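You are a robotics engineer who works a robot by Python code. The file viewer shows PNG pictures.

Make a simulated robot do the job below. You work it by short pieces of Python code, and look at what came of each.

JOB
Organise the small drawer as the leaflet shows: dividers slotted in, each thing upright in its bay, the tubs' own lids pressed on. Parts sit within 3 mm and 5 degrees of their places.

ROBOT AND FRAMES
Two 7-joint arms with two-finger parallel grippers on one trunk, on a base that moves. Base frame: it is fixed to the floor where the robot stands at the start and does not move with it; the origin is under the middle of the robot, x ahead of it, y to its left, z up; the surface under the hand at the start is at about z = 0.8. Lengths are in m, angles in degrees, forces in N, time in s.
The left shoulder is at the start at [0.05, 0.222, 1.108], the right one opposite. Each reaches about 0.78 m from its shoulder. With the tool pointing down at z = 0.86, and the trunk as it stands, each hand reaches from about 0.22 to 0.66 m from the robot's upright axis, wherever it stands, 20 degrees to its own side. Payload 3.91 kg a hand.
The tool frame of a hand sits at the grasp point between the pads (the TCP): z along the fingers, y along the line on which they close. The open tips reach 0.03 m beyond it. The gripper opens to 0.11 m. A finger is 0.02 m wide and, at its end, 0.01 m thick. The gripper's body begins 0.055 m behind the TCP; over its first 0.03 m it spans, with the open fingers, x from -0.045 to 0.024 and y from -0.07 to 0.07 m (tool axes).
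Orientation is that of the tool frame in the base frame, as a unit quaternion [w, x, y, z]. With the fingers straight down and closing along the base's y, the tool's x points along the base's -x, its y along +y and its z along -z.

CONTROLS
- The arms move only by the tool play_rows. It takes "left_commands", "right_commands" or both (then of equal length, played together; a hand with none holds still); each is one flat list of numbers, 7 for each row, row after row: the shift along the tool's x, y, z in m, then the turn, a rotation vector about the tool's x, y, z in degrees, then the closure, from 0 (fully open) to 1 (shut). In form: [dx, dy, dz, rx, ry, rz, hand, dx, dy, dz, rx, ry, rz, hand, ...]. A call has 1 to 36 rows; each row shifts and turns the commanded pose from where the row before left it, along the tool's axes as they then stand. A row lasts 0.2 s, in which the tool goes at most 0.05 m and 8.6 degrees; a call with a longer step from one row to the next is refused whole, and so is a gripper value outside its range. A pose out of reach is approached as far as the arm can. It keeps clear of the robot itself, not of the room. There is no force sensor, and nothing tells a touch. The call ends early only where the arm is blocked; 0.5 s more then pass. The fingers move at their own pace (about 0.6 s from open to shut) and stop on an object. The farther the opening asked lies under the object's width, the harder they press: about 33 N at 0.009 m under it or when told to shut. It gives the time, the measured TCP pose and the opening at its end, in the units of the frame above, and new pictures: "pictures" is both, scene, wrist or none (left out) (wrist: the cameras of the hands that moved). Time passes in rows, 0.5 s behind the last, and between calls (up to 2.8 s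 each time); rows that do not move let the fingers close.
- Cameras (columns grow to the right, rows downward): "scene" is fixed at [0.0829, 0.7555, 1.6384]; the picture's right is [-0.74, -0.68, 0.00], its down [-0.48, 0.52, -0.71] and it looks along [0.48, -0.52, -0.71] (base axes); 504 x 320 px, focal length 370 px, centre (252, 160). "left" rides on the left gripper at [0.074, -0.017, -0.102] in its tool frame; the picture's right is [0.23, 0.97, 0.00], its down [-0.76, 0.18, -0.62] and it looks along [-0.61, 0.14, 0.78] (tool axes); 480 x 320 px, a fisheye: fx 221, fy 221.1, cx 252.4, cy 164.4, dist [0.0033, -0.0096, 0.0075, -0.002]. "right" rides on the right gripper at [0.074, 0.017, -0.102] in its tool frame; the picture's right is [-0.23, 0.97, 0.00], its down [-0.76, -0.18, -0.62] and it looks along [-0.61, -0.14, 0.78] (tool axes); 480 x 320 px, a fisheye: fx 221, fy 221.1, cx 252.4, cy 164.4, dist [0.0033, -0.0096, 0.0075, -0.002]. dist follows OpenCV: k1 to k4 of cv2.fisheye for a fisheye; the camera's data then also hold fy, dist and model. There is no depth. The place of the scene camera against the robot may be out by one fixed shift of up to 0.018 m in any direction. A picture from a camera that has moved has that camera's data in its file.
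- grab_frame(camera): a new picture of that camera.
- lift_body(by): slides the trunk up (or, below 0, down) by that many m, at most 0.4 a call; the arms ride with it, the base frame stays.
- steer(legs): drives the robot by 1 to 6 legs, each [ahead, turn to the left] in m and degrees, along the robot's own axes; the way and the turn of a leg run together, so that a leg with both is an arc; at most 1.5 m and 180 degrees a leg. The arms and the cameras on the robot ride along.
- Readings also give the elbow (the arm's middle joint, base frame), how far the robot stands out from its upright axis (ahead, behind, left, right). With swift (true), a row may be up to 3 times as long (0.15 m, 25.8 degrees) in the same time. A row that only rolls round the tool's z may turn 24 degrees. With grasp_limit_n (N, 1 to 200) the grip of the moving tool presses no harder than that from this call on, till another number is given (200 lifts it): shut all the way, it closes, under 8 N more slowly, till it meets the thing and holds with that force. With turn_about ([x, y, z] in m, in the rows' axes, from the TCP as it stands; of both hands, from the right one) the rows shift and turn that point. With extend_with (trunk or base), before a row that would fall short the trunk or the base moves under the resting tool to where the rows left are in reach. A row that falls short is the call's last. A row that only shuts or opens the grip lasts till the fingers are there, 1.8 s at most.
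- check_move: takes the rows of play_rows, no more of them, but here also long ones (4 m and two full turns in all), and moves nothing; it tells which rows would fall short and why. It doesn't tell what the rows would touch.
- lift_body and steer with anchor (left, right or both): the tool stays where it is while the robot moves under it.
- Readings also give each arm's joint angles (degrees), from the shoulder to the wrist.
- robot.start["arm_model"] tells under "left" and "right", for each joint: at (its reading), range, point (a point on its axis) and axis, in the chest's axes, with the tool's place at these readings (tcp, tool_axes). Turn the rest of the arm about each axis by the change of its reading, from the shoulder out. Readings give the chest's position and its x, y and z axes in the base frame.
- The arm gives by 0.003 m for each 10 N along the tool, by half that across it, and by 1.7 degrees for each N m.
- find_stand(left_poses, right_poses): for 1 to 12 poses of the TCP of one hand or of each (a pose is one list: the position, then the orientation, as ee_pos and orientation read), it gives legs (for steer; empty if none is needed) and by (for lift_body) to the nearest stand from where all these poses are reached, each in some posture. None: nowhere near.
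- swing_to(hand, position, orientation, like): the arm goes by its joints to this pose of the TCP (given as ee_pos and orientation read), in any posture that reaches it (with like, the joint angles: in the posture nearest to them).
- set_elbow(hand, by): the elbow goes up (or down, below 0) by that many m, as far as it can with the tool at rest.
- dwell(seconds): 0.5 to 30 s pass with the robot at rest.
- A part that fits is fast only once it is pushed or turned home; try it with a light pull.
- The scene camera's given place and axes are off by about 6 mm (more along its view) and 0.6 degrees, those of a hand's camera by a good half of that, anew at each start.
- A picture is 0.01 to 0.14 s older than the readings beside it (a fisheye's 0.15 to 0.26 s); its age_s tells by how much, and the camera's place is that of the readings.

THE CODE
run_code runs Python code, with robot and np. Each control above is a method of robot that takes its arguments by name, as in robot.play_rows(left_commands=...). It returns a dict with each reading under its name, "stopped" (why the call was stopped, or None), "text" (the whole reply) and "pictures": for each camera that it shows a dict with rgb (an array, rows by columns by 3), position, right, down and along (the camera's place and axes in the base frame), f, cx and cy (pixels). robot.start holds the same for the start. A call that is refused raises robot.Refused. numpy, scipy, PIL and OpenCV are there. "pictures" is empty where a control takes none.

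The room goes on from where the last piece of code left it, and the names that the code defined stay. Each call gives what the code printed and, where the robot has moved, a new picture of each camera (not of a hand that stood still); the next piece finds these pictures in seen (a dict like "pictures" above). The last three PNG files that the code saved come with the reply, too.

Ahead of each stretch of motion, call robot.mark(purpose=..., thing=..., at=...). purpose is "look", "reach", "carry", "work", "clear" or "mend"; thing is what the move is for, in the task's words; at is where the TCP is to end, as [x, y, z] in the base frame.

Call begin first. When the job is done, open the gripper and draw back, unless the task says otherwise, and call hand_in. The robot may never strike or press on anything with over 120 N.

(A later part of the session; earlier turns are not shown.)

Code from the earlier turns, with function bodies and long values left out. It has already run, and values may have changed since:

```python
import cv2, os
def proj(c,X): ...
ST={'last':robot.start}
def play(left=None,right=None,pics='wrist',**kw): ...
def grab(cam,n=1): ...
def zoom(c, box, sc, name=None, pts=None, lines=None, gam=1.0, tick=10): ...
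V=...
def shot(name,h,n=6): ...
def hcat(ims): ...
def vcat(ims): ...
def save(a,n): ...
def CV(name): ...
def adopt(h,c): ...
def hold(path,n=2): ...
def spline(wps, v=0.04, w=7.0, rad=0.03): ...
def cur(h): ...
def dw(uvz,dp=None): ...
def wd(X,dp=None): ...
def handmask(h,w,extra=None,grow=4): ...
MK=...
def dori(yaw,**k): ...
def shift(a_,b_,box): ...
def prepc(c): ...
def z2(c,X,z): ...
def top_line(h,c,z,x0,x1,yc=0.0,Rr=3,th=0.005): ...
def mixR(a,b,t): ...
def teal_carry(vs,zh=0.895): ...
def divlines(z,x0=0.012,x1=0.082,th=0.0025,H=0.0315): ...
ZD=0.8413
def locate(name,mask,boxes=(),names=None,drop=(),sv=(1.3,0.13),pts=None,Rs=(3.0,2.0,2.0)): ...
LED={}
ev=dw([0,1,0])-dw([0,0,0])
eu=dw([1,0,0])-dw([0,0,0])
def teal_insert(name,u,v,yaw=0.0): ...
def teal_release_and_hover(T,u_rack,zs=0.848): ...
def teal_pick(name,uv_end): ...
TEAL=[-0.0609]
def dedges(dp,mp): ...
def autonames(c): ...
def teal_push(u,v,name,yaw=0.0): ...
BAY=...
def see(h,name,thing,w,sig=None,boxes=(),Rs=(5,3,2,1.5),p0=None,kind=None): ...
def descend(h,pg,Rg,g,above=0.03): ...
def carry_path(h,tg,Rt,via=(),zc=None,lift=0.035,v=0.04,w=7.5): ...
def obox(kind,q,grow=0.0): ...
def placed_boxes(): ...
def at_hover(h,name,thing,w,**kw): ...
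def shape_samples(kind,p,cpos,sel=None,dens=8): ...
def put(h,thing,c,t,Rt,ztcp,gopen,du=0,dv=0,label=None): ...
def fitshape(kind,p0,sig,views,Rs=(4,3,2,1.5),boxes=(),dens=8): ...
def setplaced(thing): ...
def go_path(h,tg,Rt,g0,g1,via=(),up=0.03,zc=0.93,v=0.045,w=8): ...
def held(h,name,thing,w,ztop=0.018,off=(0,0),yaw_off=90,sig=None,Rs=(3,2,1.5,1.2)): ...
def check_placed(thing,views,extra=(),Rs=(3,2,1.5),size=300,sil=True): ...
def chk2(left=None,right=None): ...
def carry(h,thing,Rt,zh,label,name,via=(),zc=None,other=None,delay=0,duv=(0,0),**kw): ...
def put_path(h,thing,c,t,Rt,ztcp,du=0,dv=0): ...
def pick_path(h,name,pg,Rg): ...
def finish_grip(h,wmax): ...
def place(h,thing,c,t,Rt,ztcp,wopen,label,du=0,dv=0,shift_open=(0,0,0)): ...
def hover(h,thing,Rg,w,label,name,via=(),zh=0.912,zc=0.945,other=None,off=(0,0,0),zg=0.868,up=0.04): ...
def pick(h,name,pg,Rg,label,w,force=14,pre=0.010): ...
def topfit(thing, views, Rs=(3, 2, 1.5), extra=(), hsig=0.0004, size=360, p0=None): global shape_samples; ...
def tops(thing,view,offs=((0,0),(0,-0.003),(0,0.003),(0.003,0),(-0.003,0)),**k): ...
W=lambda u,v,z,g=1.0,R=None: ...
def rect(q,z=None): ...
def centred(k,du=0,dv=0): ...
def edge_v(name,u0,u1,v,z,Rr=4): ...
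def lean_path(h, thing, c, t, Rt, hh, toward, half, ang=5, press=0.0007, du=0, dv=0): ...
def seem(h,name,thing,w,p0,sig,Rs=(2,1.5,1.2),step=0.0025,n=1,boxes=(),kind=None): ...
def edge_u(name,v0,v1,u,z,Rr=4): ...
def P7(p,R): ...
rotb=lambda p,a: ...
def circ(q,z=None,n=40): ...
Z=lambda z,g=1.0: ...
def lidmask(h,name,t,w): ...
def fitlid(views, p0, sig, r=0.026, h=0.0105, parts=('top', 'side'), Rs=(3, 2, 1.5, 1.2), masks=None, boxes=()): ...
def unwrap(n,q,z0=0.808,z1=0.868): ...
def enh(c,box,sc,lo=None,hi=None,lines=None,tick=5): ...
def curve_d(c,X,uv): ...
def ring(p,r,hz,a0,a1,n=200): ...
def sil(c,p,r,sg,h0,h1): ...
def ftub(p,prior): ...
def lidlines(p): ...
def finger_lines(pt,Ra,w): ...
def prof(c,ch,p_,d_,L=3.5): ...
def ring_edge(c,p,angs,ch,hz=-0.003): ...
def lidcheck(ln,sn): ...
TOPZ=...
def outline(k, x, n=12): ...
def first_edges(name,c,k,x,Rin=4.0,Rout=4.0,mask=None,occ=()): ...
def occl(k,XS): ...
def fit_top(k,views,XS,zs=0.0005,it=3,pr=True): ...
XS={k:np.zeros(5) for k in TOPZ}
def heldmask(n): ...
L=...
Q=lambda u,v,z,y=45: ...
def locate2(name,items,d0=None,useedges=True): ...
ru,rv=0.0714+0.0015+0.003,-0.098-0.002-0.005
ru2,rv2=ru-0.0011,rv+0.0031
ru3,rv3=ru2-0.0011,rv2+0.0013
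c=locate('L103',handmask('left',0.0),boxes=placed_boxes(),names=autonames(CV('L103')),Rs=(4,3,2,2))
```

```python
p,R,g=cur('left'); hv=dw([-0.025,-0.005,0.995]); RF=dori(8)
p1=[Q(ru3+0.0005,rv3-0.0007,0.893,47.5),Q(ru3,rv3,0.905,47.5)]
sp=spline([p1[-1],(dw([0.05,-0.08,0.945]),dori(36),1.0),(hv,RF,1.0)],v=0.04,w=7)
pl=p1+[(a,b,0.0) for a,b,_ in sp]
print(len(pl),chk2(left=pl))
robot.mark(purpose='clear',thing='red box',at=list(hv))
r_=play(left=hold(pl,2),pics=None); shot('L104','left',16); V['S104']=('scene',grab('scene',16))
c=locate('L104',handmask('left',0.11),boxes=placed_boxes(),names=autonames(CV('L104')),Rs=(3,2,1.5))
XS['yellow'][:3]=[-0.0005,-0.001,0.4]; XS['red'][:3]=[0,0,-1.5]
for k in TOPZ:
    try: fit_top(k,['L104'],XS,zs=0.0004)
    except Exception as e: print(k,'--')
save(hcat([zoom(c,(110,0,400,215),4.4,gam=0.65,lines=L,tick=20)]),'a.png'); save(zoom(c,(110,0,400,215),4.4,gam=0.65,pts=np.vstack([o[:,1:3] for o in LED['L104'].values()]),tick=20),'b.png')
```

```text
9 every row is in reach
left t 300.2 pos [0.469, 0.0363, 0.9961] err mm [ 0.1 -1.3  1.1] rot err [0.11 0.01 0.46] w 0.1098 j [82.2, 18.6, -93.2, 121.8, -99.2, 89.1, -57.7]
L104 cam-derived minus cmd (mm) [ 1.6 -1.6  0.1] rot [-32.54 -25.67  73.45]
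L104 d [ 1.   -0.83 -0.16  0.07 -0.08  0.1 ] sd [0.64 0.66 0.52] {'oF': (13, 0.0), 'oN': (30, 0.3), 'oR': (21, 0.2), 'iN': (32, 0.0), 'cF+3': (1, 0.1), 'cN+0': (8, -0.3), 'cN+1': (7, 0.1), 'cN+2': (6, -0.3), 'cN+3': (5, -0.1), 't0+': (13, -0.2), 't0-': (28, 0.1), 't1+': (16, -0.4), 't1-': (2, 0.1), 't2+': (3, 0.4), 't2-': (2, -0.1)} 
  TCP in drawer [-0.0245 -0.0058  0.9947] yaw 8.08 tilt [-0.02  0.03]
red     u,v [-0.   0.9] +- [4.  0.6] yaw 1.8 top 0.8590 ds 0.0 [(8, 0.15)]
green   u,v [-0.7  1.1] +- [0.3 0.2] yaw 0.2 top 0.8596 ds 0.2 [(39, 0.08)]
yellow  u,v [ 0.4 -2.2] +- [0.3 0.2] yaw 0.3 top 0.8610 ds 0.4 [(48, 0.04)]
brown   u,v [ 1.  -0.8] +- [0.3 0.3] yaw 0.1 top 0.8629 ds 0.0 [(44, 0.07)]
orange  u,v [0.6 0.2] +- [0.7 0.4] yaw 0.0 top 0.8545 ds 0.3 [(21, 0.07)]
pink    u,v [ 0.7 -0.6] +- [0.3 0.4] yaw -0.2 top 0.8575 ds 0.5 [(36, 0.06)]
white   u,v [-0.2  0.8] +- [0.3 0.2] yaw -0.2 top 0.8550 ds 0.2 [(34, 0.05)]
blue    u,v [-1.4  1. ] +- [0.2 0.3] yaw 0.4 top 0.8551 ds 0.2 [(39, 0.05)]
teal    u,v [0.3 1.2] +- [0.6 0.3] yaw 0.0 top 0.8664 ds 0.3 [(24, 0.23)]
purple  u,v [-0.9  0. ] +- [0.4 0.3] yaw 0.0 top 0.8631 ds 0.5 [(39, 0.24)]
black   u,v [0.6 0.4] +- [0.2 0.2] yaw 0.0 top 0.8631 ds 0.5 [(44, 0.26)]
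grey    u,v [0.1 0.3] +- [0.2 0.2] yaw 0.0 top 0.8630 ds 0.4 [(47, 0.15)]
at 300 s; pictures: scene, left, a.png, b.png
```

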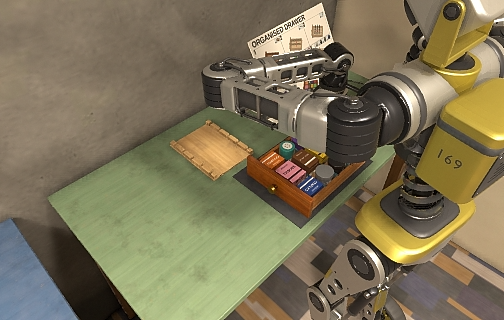

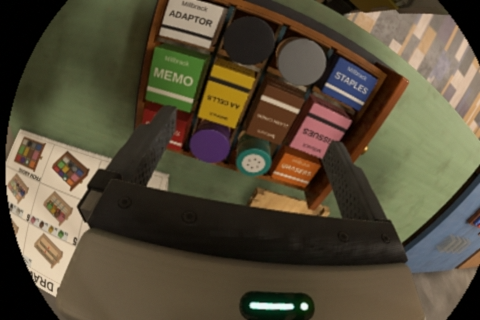

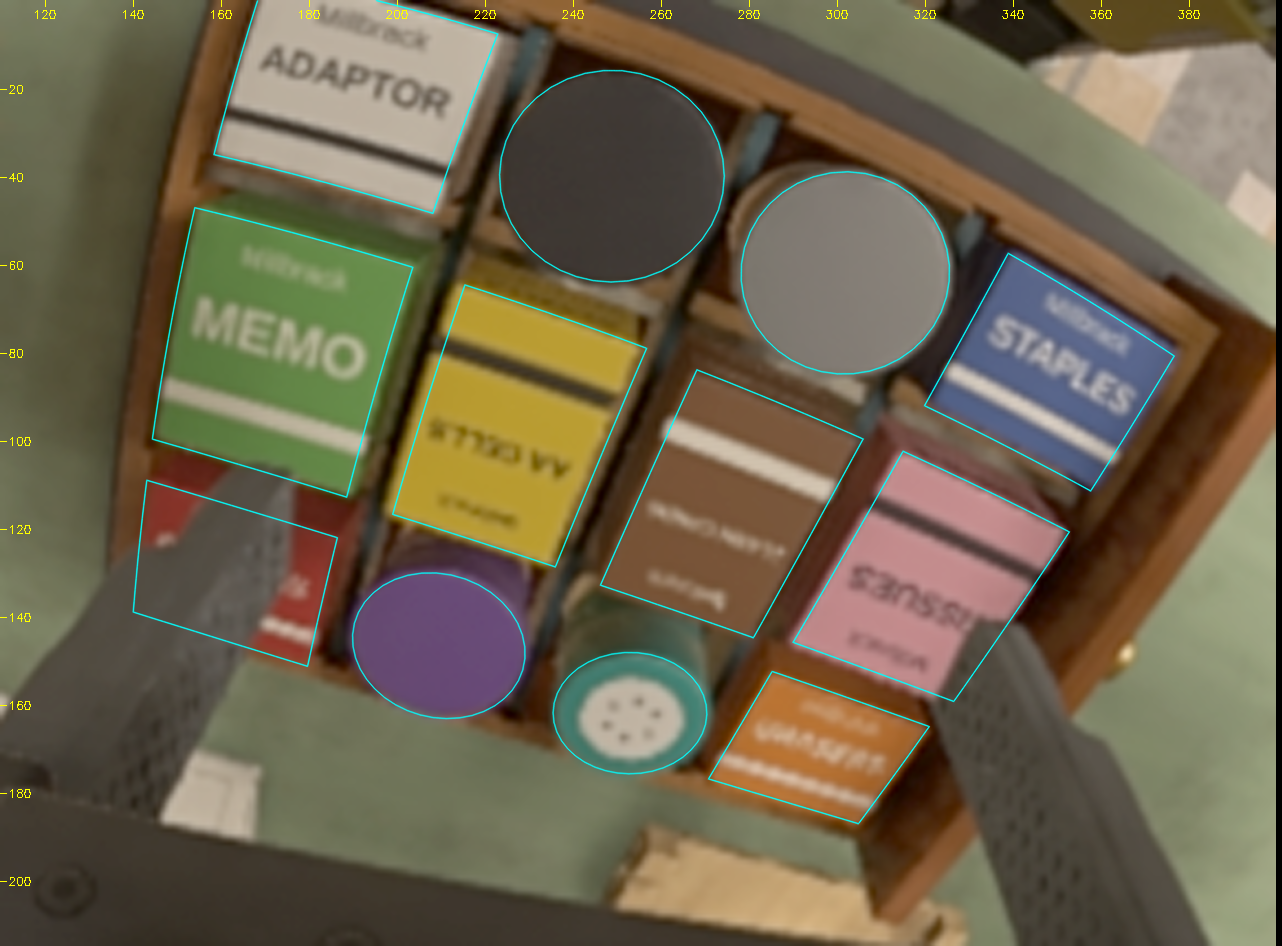

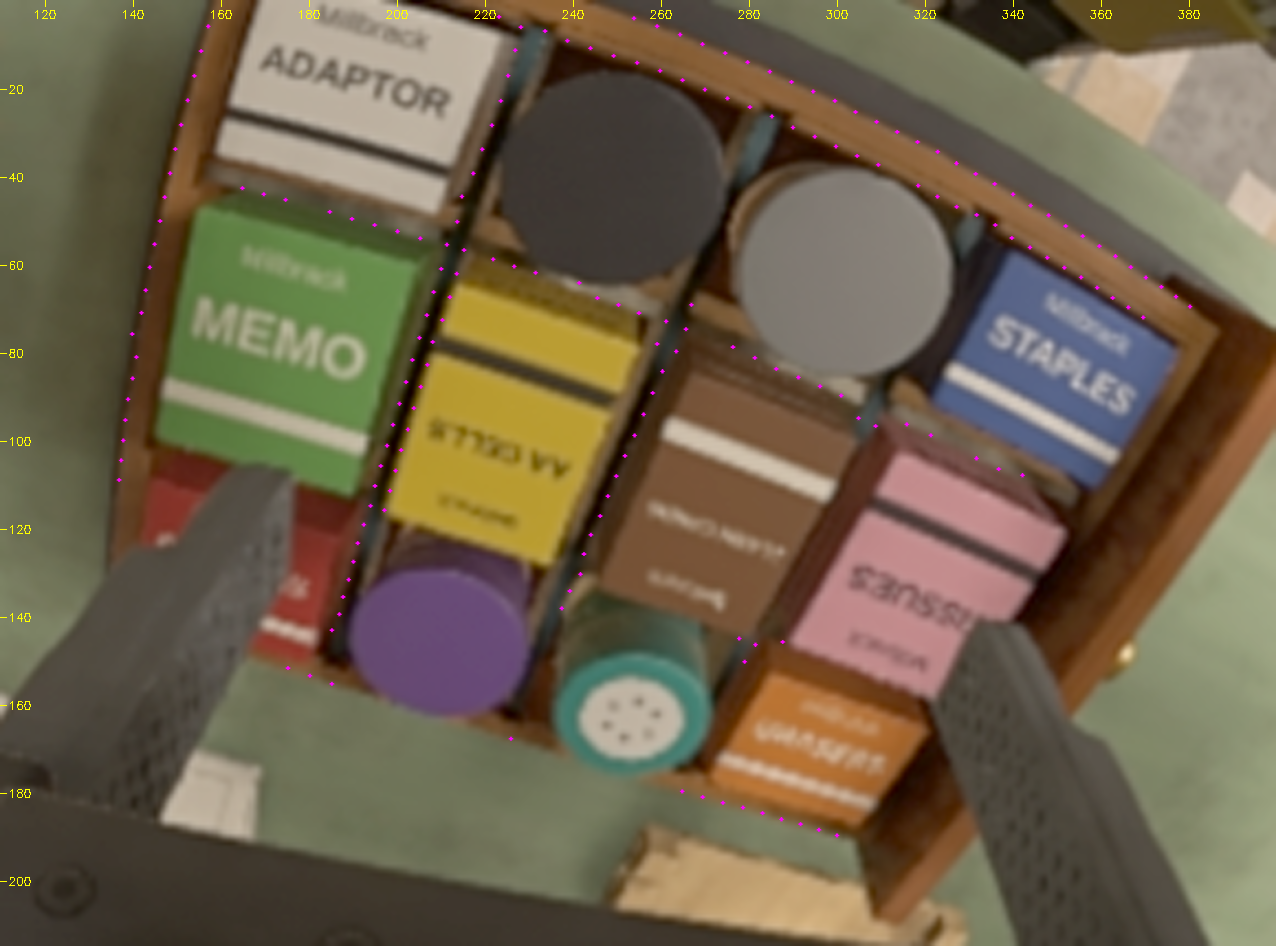

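```python
m=np.zeros((320,480),np.uint8)
cv2.fillPoly(m,[np.array([(165,104),(177,106),(178,135),(160,160),(150,190),(100,190),(120,145),(137,124),(151,120)],np.int32)],1)
cv2.fillPoly(m,[np.array([(329,140),(343,141),(375,200),(330,200),(320,160)],np.int32)],1); m[195:]=1; MK['L104']=m
XS['red'][:3]=[-0.0005,0.0005,0]
x,ob=fit_top('red',['L104'],XS,zs=0.0004)
fit_top('yellow',['L100','L104'],XS,zs=0.0015)
c=CV('L104')
# profile across the yellow bay on its top plane and on the dividers' top plane
def rectify(c,z,u0,u1,v0,v1,res=0.00012):
    U,Vv=np.meshgrid(np.arange(u1,u0,-res),np.arange(v1,v0,-res),indexing='ij'); X=dw([0,0,z])+U.reshape(-1,1)*eu+Vv.reshape(-1,1)*ev; uv=proj(c,X).astype(np.float32)
    im=cv2.remap(c['rgb'],uv[:,0].reshape(U.shape),uv[:,1].reshape(U.shape),cv2.INTER_CUBIC); im=(255*(im/255.)**0.55).astype(np.uint8)
    T=lambda u,v:(int(round((v1-v)/res)),int(round((u1-u)/res))); return im,T
im,T=rectify(c,ZD,-0.105,-0.02,-0.075,0.075)
for v in TEAL:
    for s_ in(-0.0025,0.0025): cv2.line(im,T(-0.105,v+s_),T(-0.095,v+s_),(0,255,255),1); cv2.line(im,T(-0.05,v+s_),T(-0.04,v+s_),(0,255,255),1)
im2,T=rectify(c,0.861,-0.01,0.02,-0.075,0.075)
for v in(-0.0305,0.0305):
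    for s_ in(-0.02385,0.02385): cv2.line(im2,T(0.02,v+s_),T(0.005,v+s_),(0,255,255),1)
save(vcat([im2,im]),'a.png')
save(hcat([zoom(c,(130,95,200,165),8,gam=0.55,pts=ob[0][1][:,:2],lines=[rect(centred('red'),0.859)]),zoom(CV('S104'),(280,120,345,175),10,gam=0.7,lines=L)]),'b.png')
```

```text
red     u,v [-0.9  0.9] +- [0.7 0.4] yaw 0.4 top 0.8590 ds 0.0 [(21, 0.23)]
yellow  u,v [-0.2 -2.3] +- [0.1 0.2] yaw 0.1 top 0.8619 ds 0.2 [(46, 0.11), (48, 0.21)]
at 300 s; pictures: a.png, b.png
```

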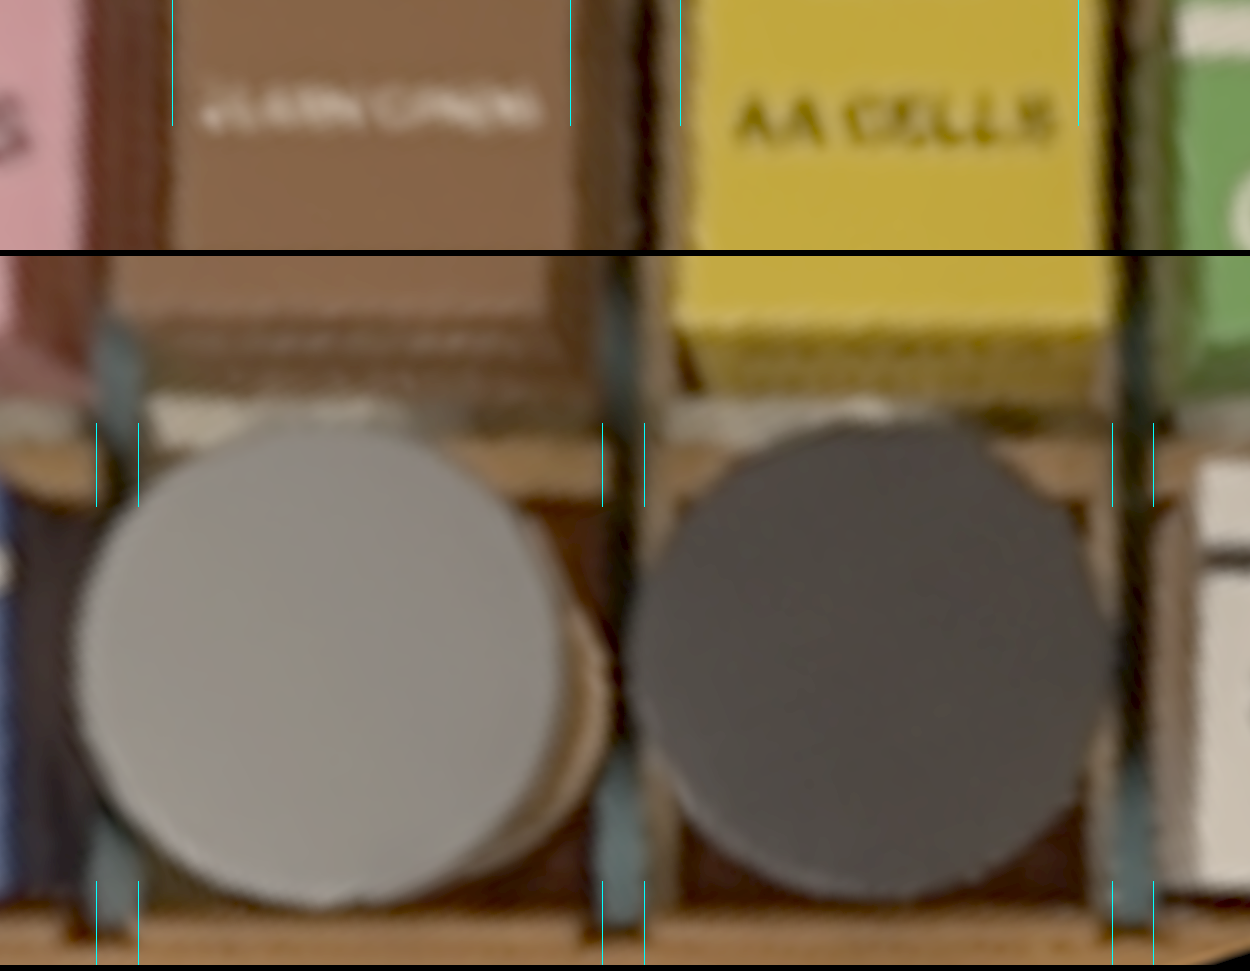

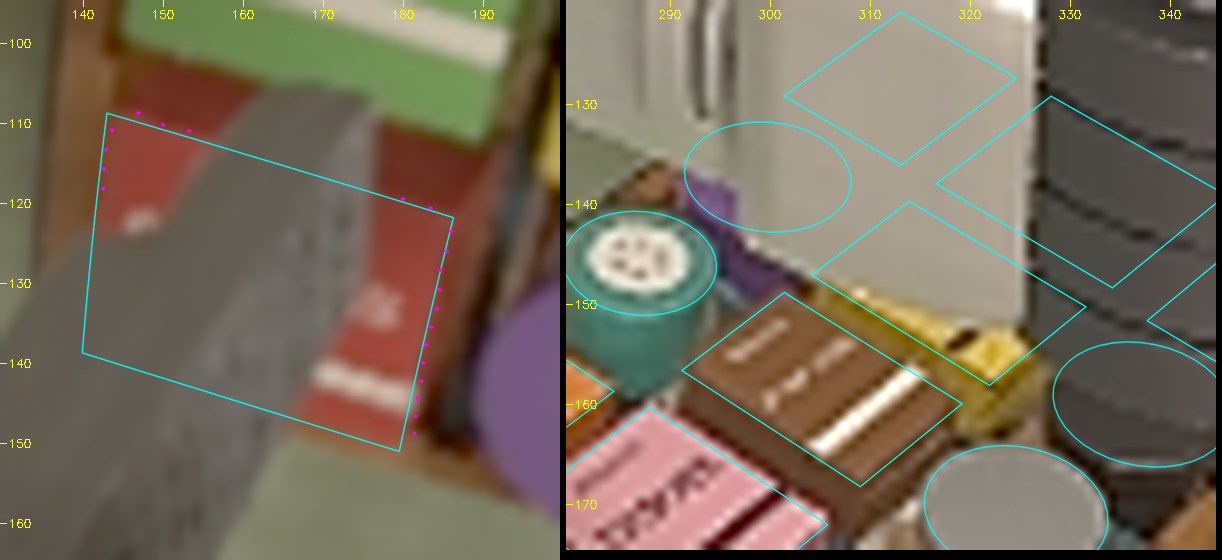

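```python
adopt('left',CV('L104')); yu,yv=0.0,-0.0305-0.0023-0.005
pl=[Q(-0.021,-0.011,0.98,8),Q(-0.011,-0.024,0.945,8),Q(-0.002,yv+0.003,0.915,8),Q(yu,yv,0.90,8),Q(yu,yv,0.8935,8),Q(yu,yv,0.8905,8)]
pl=pl+[pl[-1]]+[Q(yu,yv+0.0015,0.8905,8),Q(yu,yv+0.0028,0.8905,8)]
print(chk2(left=pl))
robot.mark(purpose='mend',thing='yellow box',at=list(pl[-1][0]))
r_=play(left=hold(pl,2),pics=None); shot('L105','left',10); c=locate('L105',handmask('left',0.0),boxes=placed_boxes(),names=autonames(CV('L105')),Rs=(3,2,2))
XS['yellow'][:3]=[0,-0.001,0]; XS['brown'][:2]=[0.001,-0.0007]
for k in('yellow','green','brown','black','grey'):
    try: fit_top(k,['L105'],XS,zs=0.0004)
    except Exception as e: print(k,'--')
save(zoom(c,(100,0,420,215),4,gam=0.65,lines=L,pts=np.vstack([o[:,1:3] for o in LED['L105'].values()]),tick=20),'a.png')
```

```text
adopt: shift [ 0.5 -0.9 -0.3] rot [-0.02  0.03  0.08]
every row is in reach
left t 302.5 pos [0.4933, 0.0039, 0.8929] err mm [ 0.6 -2.7  2.4] rot err [0.   0.   0.46] w 0.0 j [72.6, 13.0, -102.2, 105.6, -111.0, 79.6, -64.8]
L105 cam-derived minus cmd (mm) [-0.4 -2.3  0.7] rot [-32.47 -25.71  73.24]
L105 d [ 0.61  0.26 -0.52 -0.03 -0.14  0.06] sd [0.48 0.4  0.43] {'oN': (37, 0.6), 'oR': (37, 0.4), 'iN': (14, -0.8), 'cN+0': (15, -0.2), 'cN+1': (12, -0.0), 'cN+2': (8, 0.0), 'cN+3': (7, 0.3), 't0+': (20, -0.5), 't1+': (2, 0.2), 't1-': (1, 0.2), 't2+': (1, 0.6)} 
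  TCP in drawer [-0.0005 -0.0368  0.8918] yaw 8.25 tilt [-0.18 -0.11]
yellow  u,v [ 0.2 -1.7] +- [0.3 0.3] yaw 0.4 top 0.8610 ds 0.2 [(21, 0.08)]
green   u,v [-0.7  0.9] +- [0.2 0.2] yaw 0.1 top 0.8596 ds 0.2 [(46, 0.06)]
brown   u,v [ 1.  -0.4] +- [0.3 0.4] yaw -0.1 top 0.8629 ds 0.3 [(34, 0.08)]
black   u,v [ 0.9 -0.3] +- [0.2 0.2] yaw -0.0 top 0.8630 ds 0.2 [(35, 0.22)]
grey    u,v [ 0.2 -0.5] +- [0.2 0.3] yaw -0.0 top 0.8630 ds 0.3 [(47, 0.22)]
at 303 s; pictures: scene, left, a.png
```

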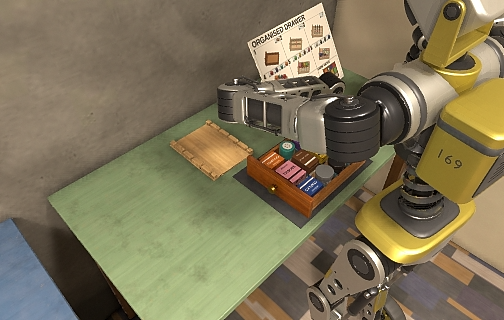

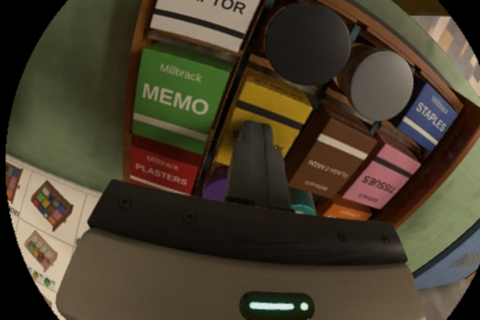

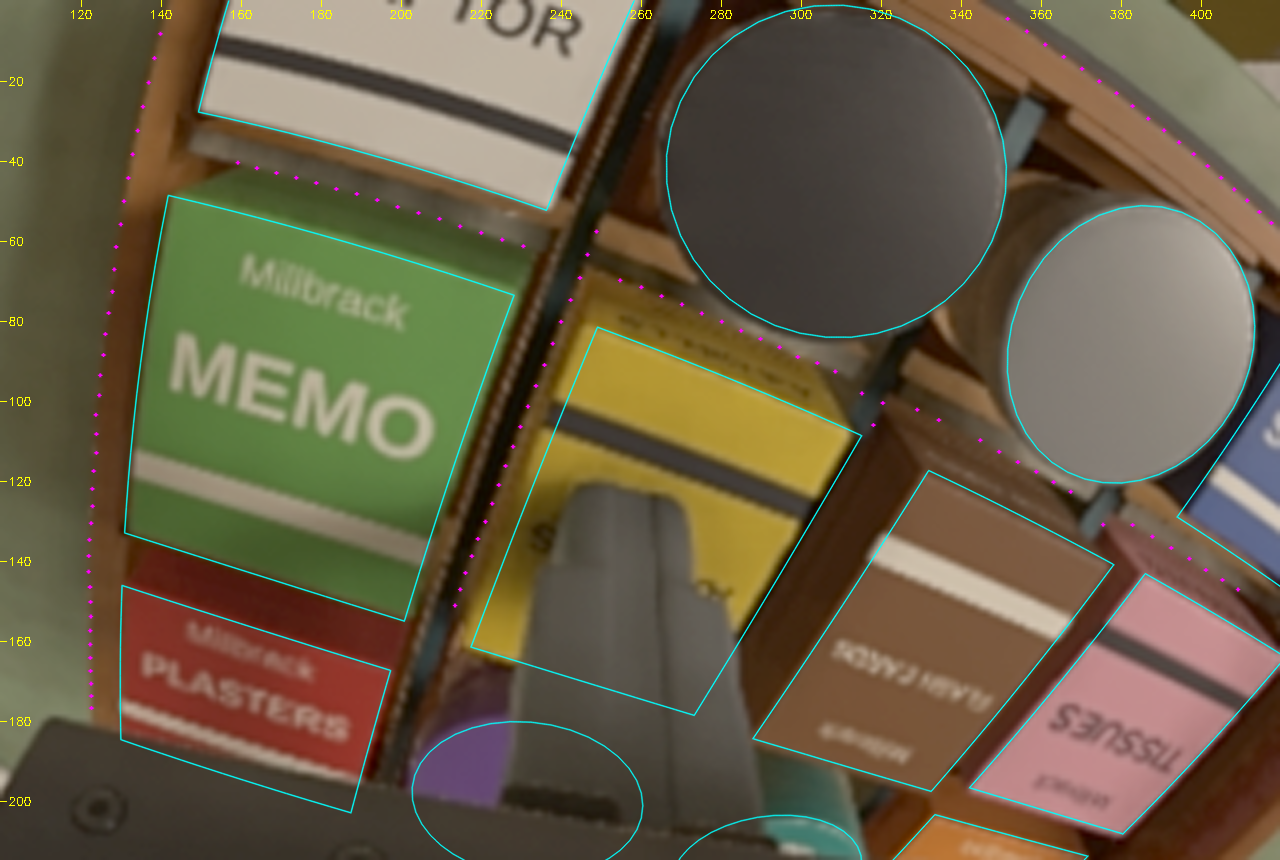

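```python
robot.mark(purpose='mend',thing='yellow box',at=list(Q(yu,yv+0.004,0.891)[0]))
r_=play(left=hold([Q(yu,yv+0.0039,0.8908,8)],2),pics=None); shot('L106','left',10); c=locate('L106',handmask('left',0.0),boxes=placed_boxes(),names=autonames(CV('L106')),Rs=(3,2,2))
for k in('yellow','green','brown','black','grey'):
    try: fit_top(k,['L106'],XS,zs=0.0004)
    except Exception as e: print(k,'--')
print('yellow',shift(V['L105'][1],V['L106'][1],(245,92,300,118)),'green',shift(V['L105'][1],V['L106'][1],(145,60,215,130)))
```

```text
left t 303.2 pos [0.4926, 0.0063, 0.8935] err mm [-0.1 -1.4  2.7] rot err [-0.23 -0.01  0.46] w 0.0 j [72.6, 13.3, -102.2, 105.9, -111.1, 79.5, -64.8]
L106 cam-derived minus cmd (mm) [ 0.3 -2.1  1.7] rot [-32.43 -25.71  73.38]
L106 d [ 0.32 -1.36 -0.08 -0.02 -0.04  0.05] sd [0.41 0.4  0.38] {'oN': (37, 0.6), 'oR': (37, 0.0), 'iN': (14, -0.9), 'cN+0': (14, -0.1), 'cN+1': (12, -0.1), 'cN+2': (7, -0.1), 'cN+3': (7, 0.2), 't0+': (21, 0.7), 't1+': (2, -0.4), 't1-': (1, -0.4), 't2+': (1, 0.1)} 
  TCP in drawer [-0.0008 -0.036   0.8917] yaw 8.19 tilt [-0.11 -0.03]
yellow  u,v [-0.2 -1. ] +- [0.3 0.3] yaw 0.3 top 0.8610 ds 0.2 [(22, 0.1)]
green   u,v [-0.8  0.4] +- [0.2 0.2] yaw 0.1 top 0.8596 ds 0.2 [(45, 0.1)]
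brown   u,v [ 1.1 -1.1] +- [0.3 0.4] yaw -0.2 top 0.8629 ds 0.3 [(33, 0.13)]
black   u,v [ 1. -1.] +- [0.2 0.2] yaw -0.0 top 0.8630 ds 0.2 [(37, 0.27)]
grey    u,v [ 0.3 -1. ] +- [0.2 0.3] yaw 0.0 top 0.8631 ds 0.3 [(48, 0.23)]
yellow (array([-0.11, -0.05], dtype=float32), 0.999) green (array([-2.05, -0.12], dtype=float32), 0.996)
at 303 s; pictures: scene
```

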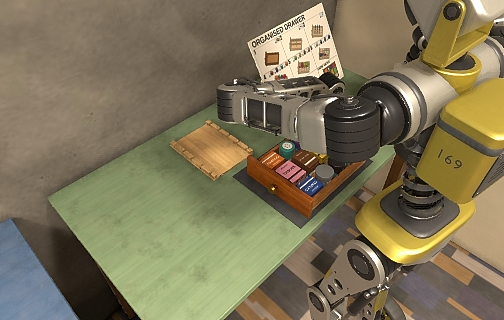

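```python
hv=np.array([0.545,0.235,0.995])
p1=[Q(yu,yv+0.003,0.895,8),Q(yu,yv+0.004,0.908,8)]
sp=spline([p1[-1],(dw([0.008,0.02,0.955]),dori(8),1.0),(np.array([0.525,0.15,0.985]),dori(8),1.0),(hv,dori(8),1.0)],v=0.045)
pl=p1+[(a,b,0.0) for a,b,_ in sp]
print(len(pl),chk2(left=pl))
robot.mark(purpose='clear',thing='yellow box',at=list(hv))
r_=play(left=hold(pl,2),pics=None); shot('L107','left',16); V['S107']=('scene',grab('scene',16)); shot('R56','right',16)
c=locate('L107',handmask('left',0.11),boxes=placed_boxes(),names=autonames(CV('L107')),Rs=(3,2,1.5))
XS['yellow'][:3]=[0,-0.0003,0.3]; XS['red'][:3]=[-0.0008,0.0008,0.4]
for k in TOPZ:
    try: fit_top(k,['L107'],XS,zs=0.0004)
    except Exception as e: print(k,'--')
save(zoom(c,(20,0,260,200),5.2,gam=0.65,lines=L,tick=20),'a.png'); save(cv2.resize(V['S107'][1]['rgb'],None,fx=2.5,fy=2.5,interpolation=cv2.INTER_CUBIC),'b.png')
print(ST['last']['text'])
```

```text
9 every row is in reach
left t 305.6 pos [0.5447, 0.2338, 0.9973] err mm [-0.3 -1.2  2.3] rot err [-0.23  0.1   0.46] w 0.1096 j [84.4, 64.7, -95.0, 132.8, -98.5, 84.2, -92.6]
L107 cam-derived minus cmd (mm) [-0.8 -1.2  0.9] rot [-32.53 -25.7   73.35]
R56 cam-derived minus cmd (mm) [-2.   0.  -0.9] rot [-27.36 -34.49  98.6 ]
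L107 d [-1.48  2.18  1.11 -0.14 -0.11  0.12] sd [0.95 1.1  1.19] {'oF': (7, -1.3), 'oR': (1, 0.3), 'cF+0': (3, 0.8), 'cF+2': (6, -0.4), 'cF+3': (9, 0.4), 't0+': (1, 0.4), 't1+': (1, -0.6), 't1-': (1, -0.6), 't2+': (1, -0.4), 't2-': (16, 0.0)} 
  TCP in drawer [0.0456 0.1937 0.9966] yaw 8.13 tilt [-0.  -0.2]
red     u,v [2.4 0.3] +- [0.4 0.7] yaw -1.1 top 0.8590 ds -0.0 [(25, 0.1)]
green   u,v [3.4 1.8] +- [1.4 1.7] yaw -0.3 top 0.8595 ds 0.1 [(4, 0.1)]
yellow  u,v [ 3.6 -1.2] +- [0.4 0.6] yaw -0.0 top 0.8610 ds 0.1 [(22, 0.06)]
brown   u,v [ 4.3 -2.7] +- [0.4 0.4] yaw 0.3 top 0.8629 ds 0.2 [(26, 0.11)]
orange  u,v [ 0.  -2.4] +- [4.  0.3] yaw 0.1 top 0.8544 ds 0.1 [(21, 0.06)]
pink    u,v [-2.4 -3. ] +- [1.  0.3] yaw -0.1 top 0.8574 ds 0.2 [(20, 0.06)]
white   u,v [0. 0.] +- [4. 4.] yaw 0.0 top 0.8549 ds 0.0 [0]
blue    u,v [0. 0.] +- [4. 4.] yaw 0.0 top 0.8551 ds -0.0 [0]
teal    u,v [-0.8  4.1] +- [0.6 0.6] yaw 0.0 top 0.8663 ds 0.2 [(15, 0.17)]
purple  u,v [ 3.  -0.2] +- [0.4 0.5] yaw -0.0 top 0.8631 ds 0.5 [(47, 0.12)]
black   u,v [0. 0.] +- [4. 4.] yaw 0.0 top 0.8630 ds 0.0 [0]
grey    u,v [0. 0.] +- [4. 4.] yaw 0.0 top 0.8630 ds 0.0 [0]
t: 305.6
left_ee_pos: [0.5447, 0.2338, 0.9973]
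left_orientation: [-0.001, -0.054, 0.999, -0.002]
left_width: 0.1096
left_joint angles: [84.4, 64.7, -95.0, 132.8, -98.5, 84.2, -92.6]
left_elbow: [0.4838, 0.5138, 1.2172]
right_ee_pos: [0.3836, -0.2845, 0.9597]
right_orientation: [-0.001, 0.357, 0.934, -0.001]
right_width: 0.0801
right_joint angles: [101.5, 87.3, -122.5, 135.8, -105.0, 75.4, -100.6]
right_elbow: [0.152, -0.4386, 1.2292]
left joints allow a turn about the tool's z of: [80.0, -260.0]
trunk travel left (down, up): [-0.475, 0.007]
robot x, y, heading: [0.1877, 0.0868, -12.6]
stands out: [0.365, 0.293, 0.542, 0.582]
chest position: [0.1857, 0.0855, 1.2336]
chest axes: [[0.9756, -0.2195, -0.0001], [0.2195, 0.9756, 0.0001], [0.0001, -0.0001, 1.0]]
at 306 s; pictures: scene, left, a.png, b.png
```

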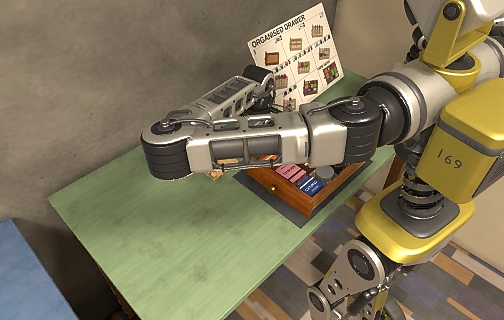

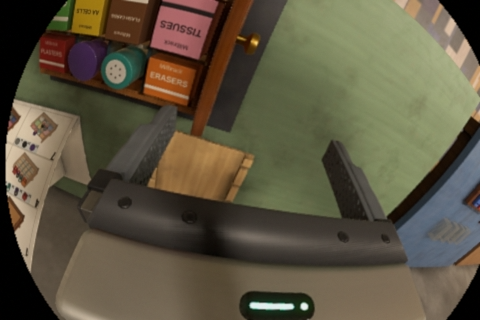

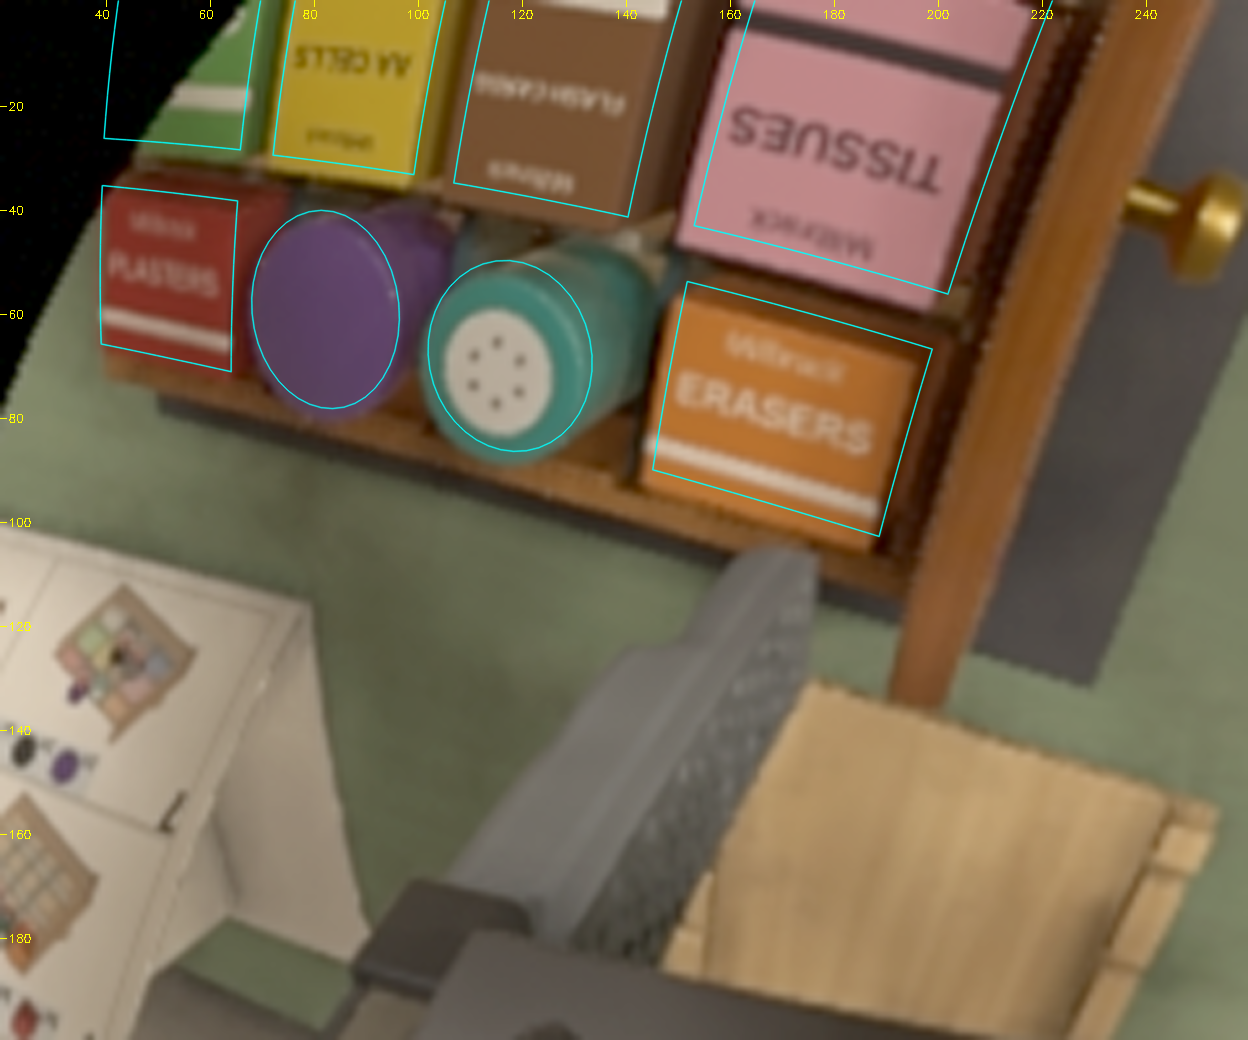

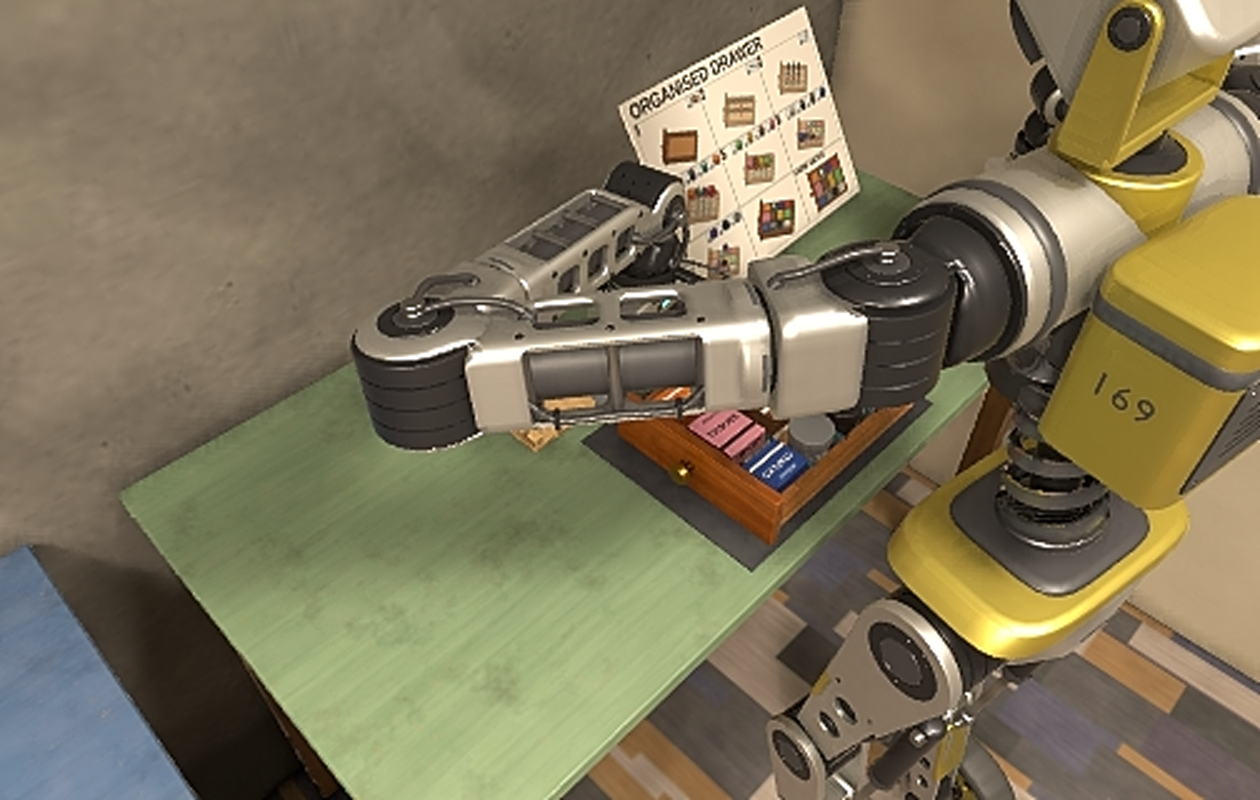

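```python
XS['orange'][:3]=[0.0002,0.0004,0]; XS['pink'][:3]=[0.0006,-0.0007,0]; XS['teal'][:2]=[0.0001,0.0012]; XS['brown'][:3]=[0.001,-0.0006,0]; XS['purple'][:2]=[-0.0007,0]; XS['green'][:3]=[-0.0007,0.001,0.2]
c=locate2('L107',['orange','pink','teal','brown','purple','green'],d0=np.zeros(6),useedges=False)
for k in('yellow','red','brown','pink','orange','purple','teal'): fit_top(k,['L107'],XS,zs=0.0004)
print('lid heights')
fit_top('purple',['L95','L97','L104','L107'],XS,zs=0.003); fit_top('black',['L97','L100','L104','L106'],XS,zs=0.003); fit_top('grey',['L95','L100','L104','L106'],XS,zs=0.003)
save(zoom(c,(20,0,260,140),5.2,gam=0.65,lines=L,tick=20),'a.png')
# the leaflet's plan beside the drawer from above
im,T=rectify(CV('L104'),0.858,-0.115,0.115,-0.15,0.17,res=0.0005)
save(hcat([im,cv2.resize(zoom(CV('R42'),(365,50,465,170),4,gam=0.8,tick=0),None,fx=1,fy=1)]),'b.png')
```

```text
L107 d [ 0.99 -0.61  0.91  0.01 -0.    0.03] TCP [0.0422 0.1952 0.9949] yaw 8.3
yellow  u,v [0.1 1.3] +- [0.4 0.6] yaw 0.2 top 0.8610 ds 0.0 [(22, 0.06)]
red     u,v [-1.5  3.5] +- [0.4 0.7] yaw -1.1 top 0.8589 ds -0.1 [(25, 0.14)]
brown   u,v [ 0.6 -0.5] +- [0.4 0.4] yaw 0.5 top 0.8629 ds 0.1 [(26, 0.1)]
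pink    u,v [ 1.1 -1.2] +- [0.3 0.2] yaw 0.2 top 0.8574 ds 0.0 [(33, 0.03)]
orange  u,v [ 0.2 -0.3] +- [0.3 0.2] yaw 0.3 top 0.8544 ds -0.0 [(38, 0.05)]
purple  u,v [-0.9  2.8] +- [0.4 0.5] yaw -0.0 top 0.8630 ds 0.4 [(45, 0.12)]
teal    u,v [-0.7  1.5] +- [0.5 0.5] yaw -0.0 top 0.8663 ds 0.2 [(20, 0.13)]
lid heights
purple  u,v [0.9 0.3] +- [0.3 0.1] yaw -0.0 top 0.8609 ds 0.8 [(43, 0.37), (21, 0.29), (37, 0.25), (38, 0.53)]
black   u,v [ 1.  -0.3] +- [0.1 0.2] yaw -0.0 top 0.8625 ds 0.2 [(35, 0.74), (42, 0.29), (46, 0.62), (34, 0.4)]
grey    u,v [0.4 1. ] +- [0.1 0.2] yaw 0.0 top 0.8607 ds 0.7 [(43, 0.36), (24, 0.26), (46, 0.19), (48, 0.37)]
at 306 s; pictures: a.png, b.png
```

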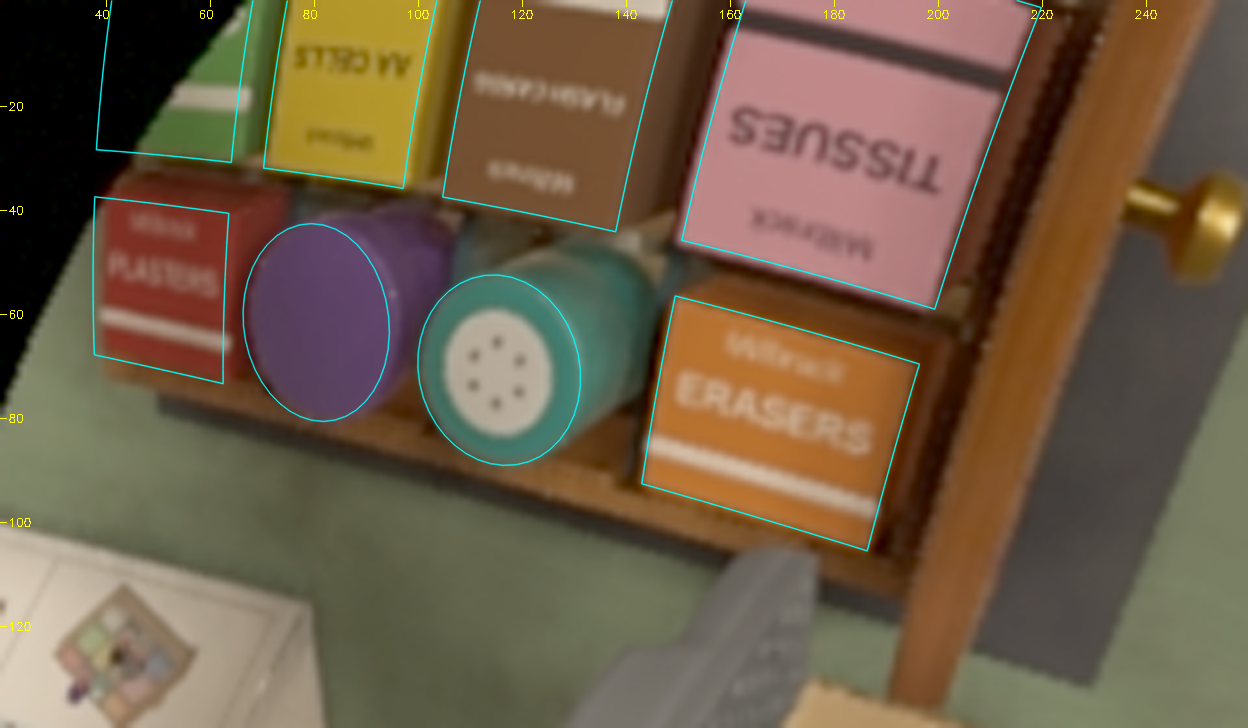

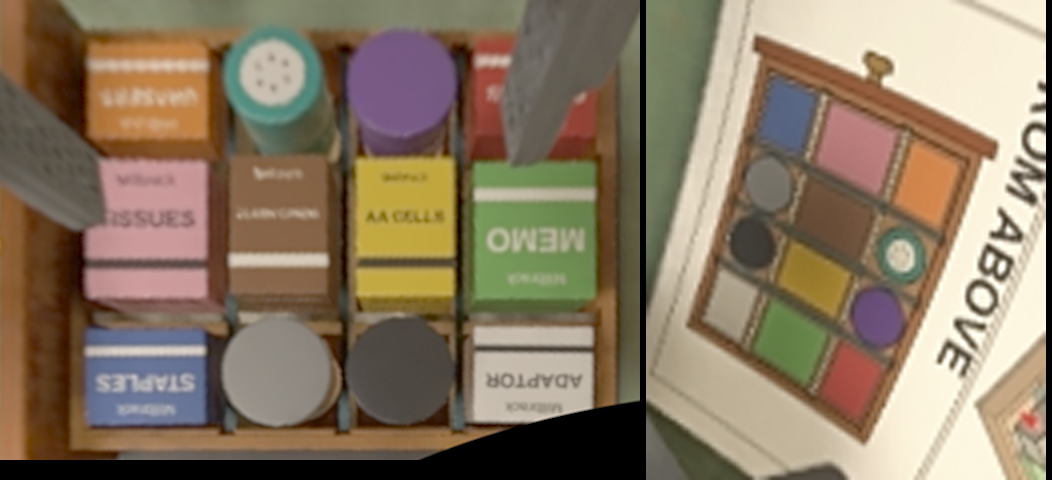

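```python
XS['red'][:3]=[-0.0008,0.001,0]; fit_top('red',['L104','L105','L106','L107'],XS,zs=0.002)
XS['yellow'][:3]=[0,0,0.2]; fit_top('yellow',['L106','L107'],XS,zs=0.001)
out=[]
for k,vs in(('black',['L97','L100','L104','L106']),('grey',['L97','L100','L104','L106']),('black',['L76','L91','L79','L83']),('grey',['L76','L91','L79','L83']),('purple',['L95','L97','L104','L107'])):
    p,sd,ims,qq=fitlid(vs,np.r_[dw([*(np.array(BAY[k])+([0.0015,-0.002] if (k=='grey' and 'L76' in vs) else [0,0])),0.862]),0,0],[0.003,0.003,0.003,0,0],r=0.026,parts=('top',),masks=[MK[v] for v in vs],Rs=(2.5,2,1.5,1.2))
    p2,sd2,ims2,qq2=fitlid(vs,p,[0.003,0.003,0.003,0,0],r=0.0257,parts=('top','near'),masks=[MK[v] for v in vs],Rs=(1.5,1.2))
    print(k,vs,'far rim only',((wd(p[:3])[:2]-BAY[k])*1000).round(1),p[2].round(4),(sd[2]*1000).round(1),'| whole rim',((wd(p2[:3])[:2]-BAY[k])*1000).round(1),p2[2].round(4),qq2); out.append(hcat([cv2.resize(i,(250,250)) for i in ims2]))
save(vcat(out),'a.png')
print('black pull: tub',shift(V['L74'][1],V['L75'][1],(245,86,280,102)),'white box',shift(V['L74'][1],V['L75'][1],(175,15,235,85)),'before press: tub',shift(V['L74'][1],V['L73'][1],(245,86,280,102)),'white',shift(V['L74'][1],V['L73'][1],(175,15,235,85)))
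save(hcat([enh(CV(n),(215,70,295,125),5.2,hi=np.array([110,80,60]),tick=5) for n in('L73','L74','L75')]),'b.png')
```

```text
red     u,v [-1.6  0.7] +- [0.6 0.2] yaw -0.3 top 0.8597 ds -0.0 [(20, 0.26), (26, 0.19), (21, 0.36), (23, 0.38)]
yellow  u,v [ 0.3 -0.4] +- [0.2 0.2] yaw 0.7 top 0.8596 ds 0.3 [(22, 0.22), (22, 0.16)]
black ['L97', 'L100', 'L104', 'L106'] far rim only [ 1.  -0.4] 0.8629 0.2 | whole rim [ 1.1 -0.5] 0.8634 [(53, 0.3), (53, 0.35), (41, 0.55), (46, 0.48)]
grey ['L97', 'L100', 'L104', 'L106'] far rim only [0.4 1.3] 0.8615 0.3 | whole rim [ 0.7 -0.3] 0.8626 [(56, 0.49), (55, 0.44), (54, 0.67), (43, 0.5)]
black ['L76', 'L91', 'L79', 'L83'] far rim only [1.4 0.7] 0.8622 0.2 | whole rim [ 1.7 -0.1] 0.863 [(46, 0.49), (42, 0.26), (49, 0.18), (34, 0.18)]
grey ['L76', 'L91', 'L79', 'L83'] far rim only [ 2.3 -1.4] 0.8623 0.2 | whole rim [ 2.4 -2.6] 0.8628 [(31, 0.34), (39, 0.4), (55, 0.22), (56, 0.24)]
purple ['L95', 'L97', 'L104', 'L107'] far rim only [0.1 0.6] 0.8621 0.3 | whole rim [-1.   0.6] 0.8626 [(51, 0.54), (40, 0.61), (56, 0.46), (51, 0.37)]
Traceback (most recent call last):
  File "code199", line 10, in <module>
    print('black pull: tub',shift(V['L74'][1],V['L75'][1],(245,86,280,102)),'white box',shift(V['L74'][1],V['L75'][1],(175,15,235,85)),'before press: tub',shift(V['L74'][1],V['L73'][1],(245,86,280,102)),'white',shift(V['L74'][1],V['L73'][1],(175,15,235,85)))
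                                                                                                                                                           ~~~~~^^^^^^^^^^^^^^^^^^^^^^^^^^^^^^^^^^^^^^^^^^
  File "code42", line 7, in shift
    W=np.eye(2,3,dtype=np.float32); cc,W=cv2.findTransformECC(A,B,W,cv2.MOTION_TRANSLATION,(3,100,1e-6),None,3); return W[:,2].round(2),round(cc,3)
                                         ~~~~~~~~~~~~~~~~~~~~^^^^^^^^^^^^^^^^^^^^^^^^^^^^^^^^^^^^^^^^^^^^^^^^^^
cv2.error: OpenCV(4.12.0) /io/opencv/modules/video/src/ecc.cpp:589: error: (-7:Iterations do not converge) The algorithm stopped before its convergence. The correlation is going to be minimized. Images may be uncorrelated or non-overlapped in function 'findTransformECC'
at 306 s; pictures: a.png
```

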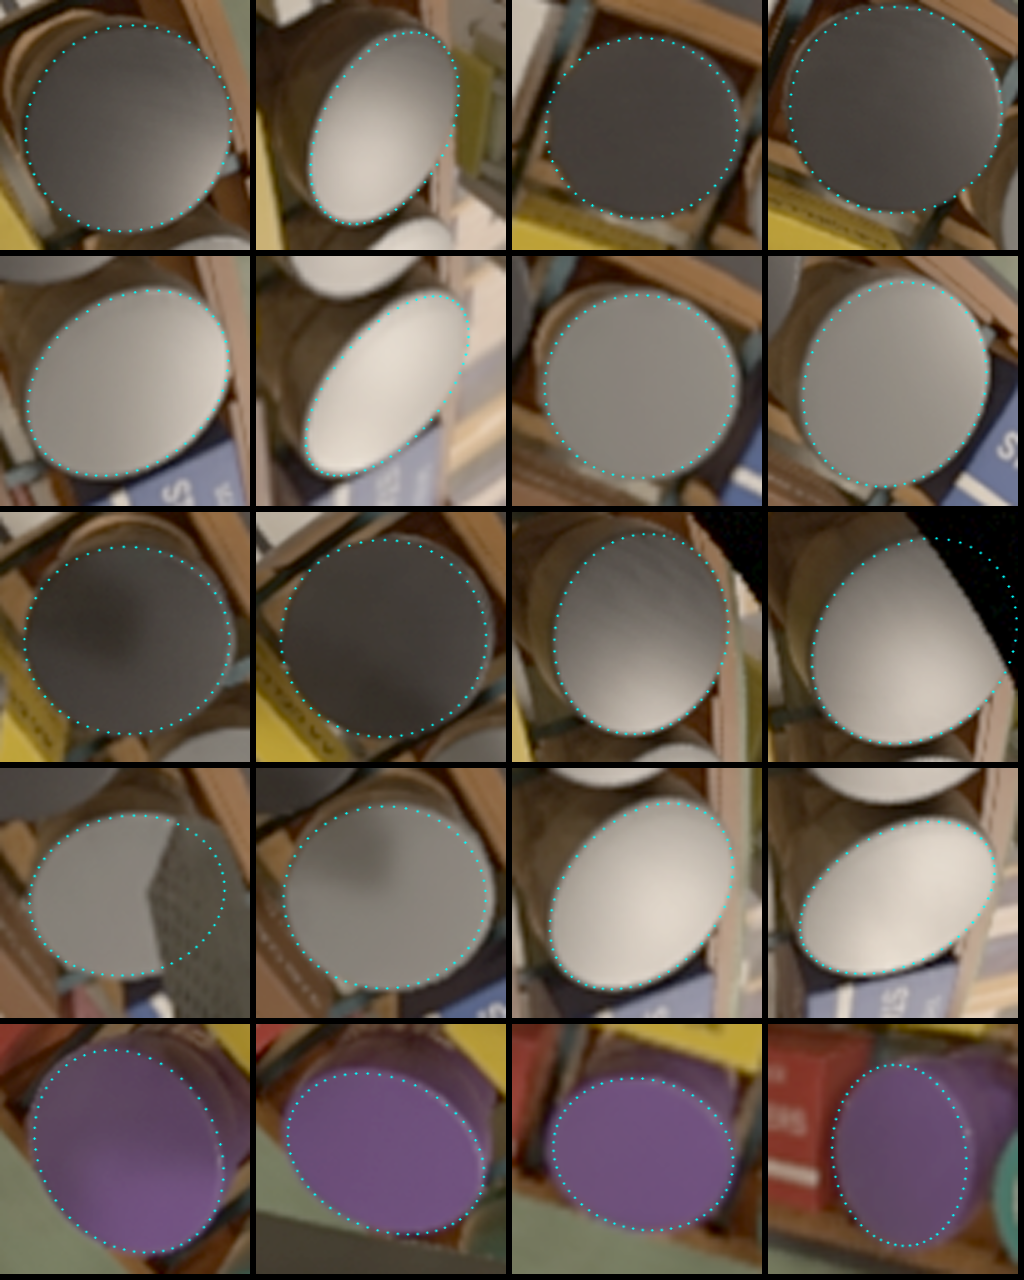

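```python
ims=[]
for n in('L73','L74','L75'):
    a=enh(CV(n),(215,65,295,125),5.2,hi=np.array([110,80,60]),tick=5); y=int((85.5-65+0.5)*5.2); cv2.line(a,(0,y),(a.shape[1],y),(0,255,255),1); ims.append(a)
ims2=[]
for n in('R50','R51','R52'):
    a=zoom(CV(n),(215,55,295,115),5.2,gam=0.7,tick=5); y=int((76.3-55+0.5)*5.2); cv2.line(a,(0,y),(a.shape[1],y),(0,255,255),1); ims2.append(a)
save(vcat([hcat(ims),hcat(ims2)]),'b.png')
print('white box L74->L75',shift(V['L74'][1],V['L75'][1],(175,15,235,85)))
```

```text
white box L74->L75 (array([ 1.34, -3.59], dtype=float32), 0.982)
at 306 s; pictures: b.png
```

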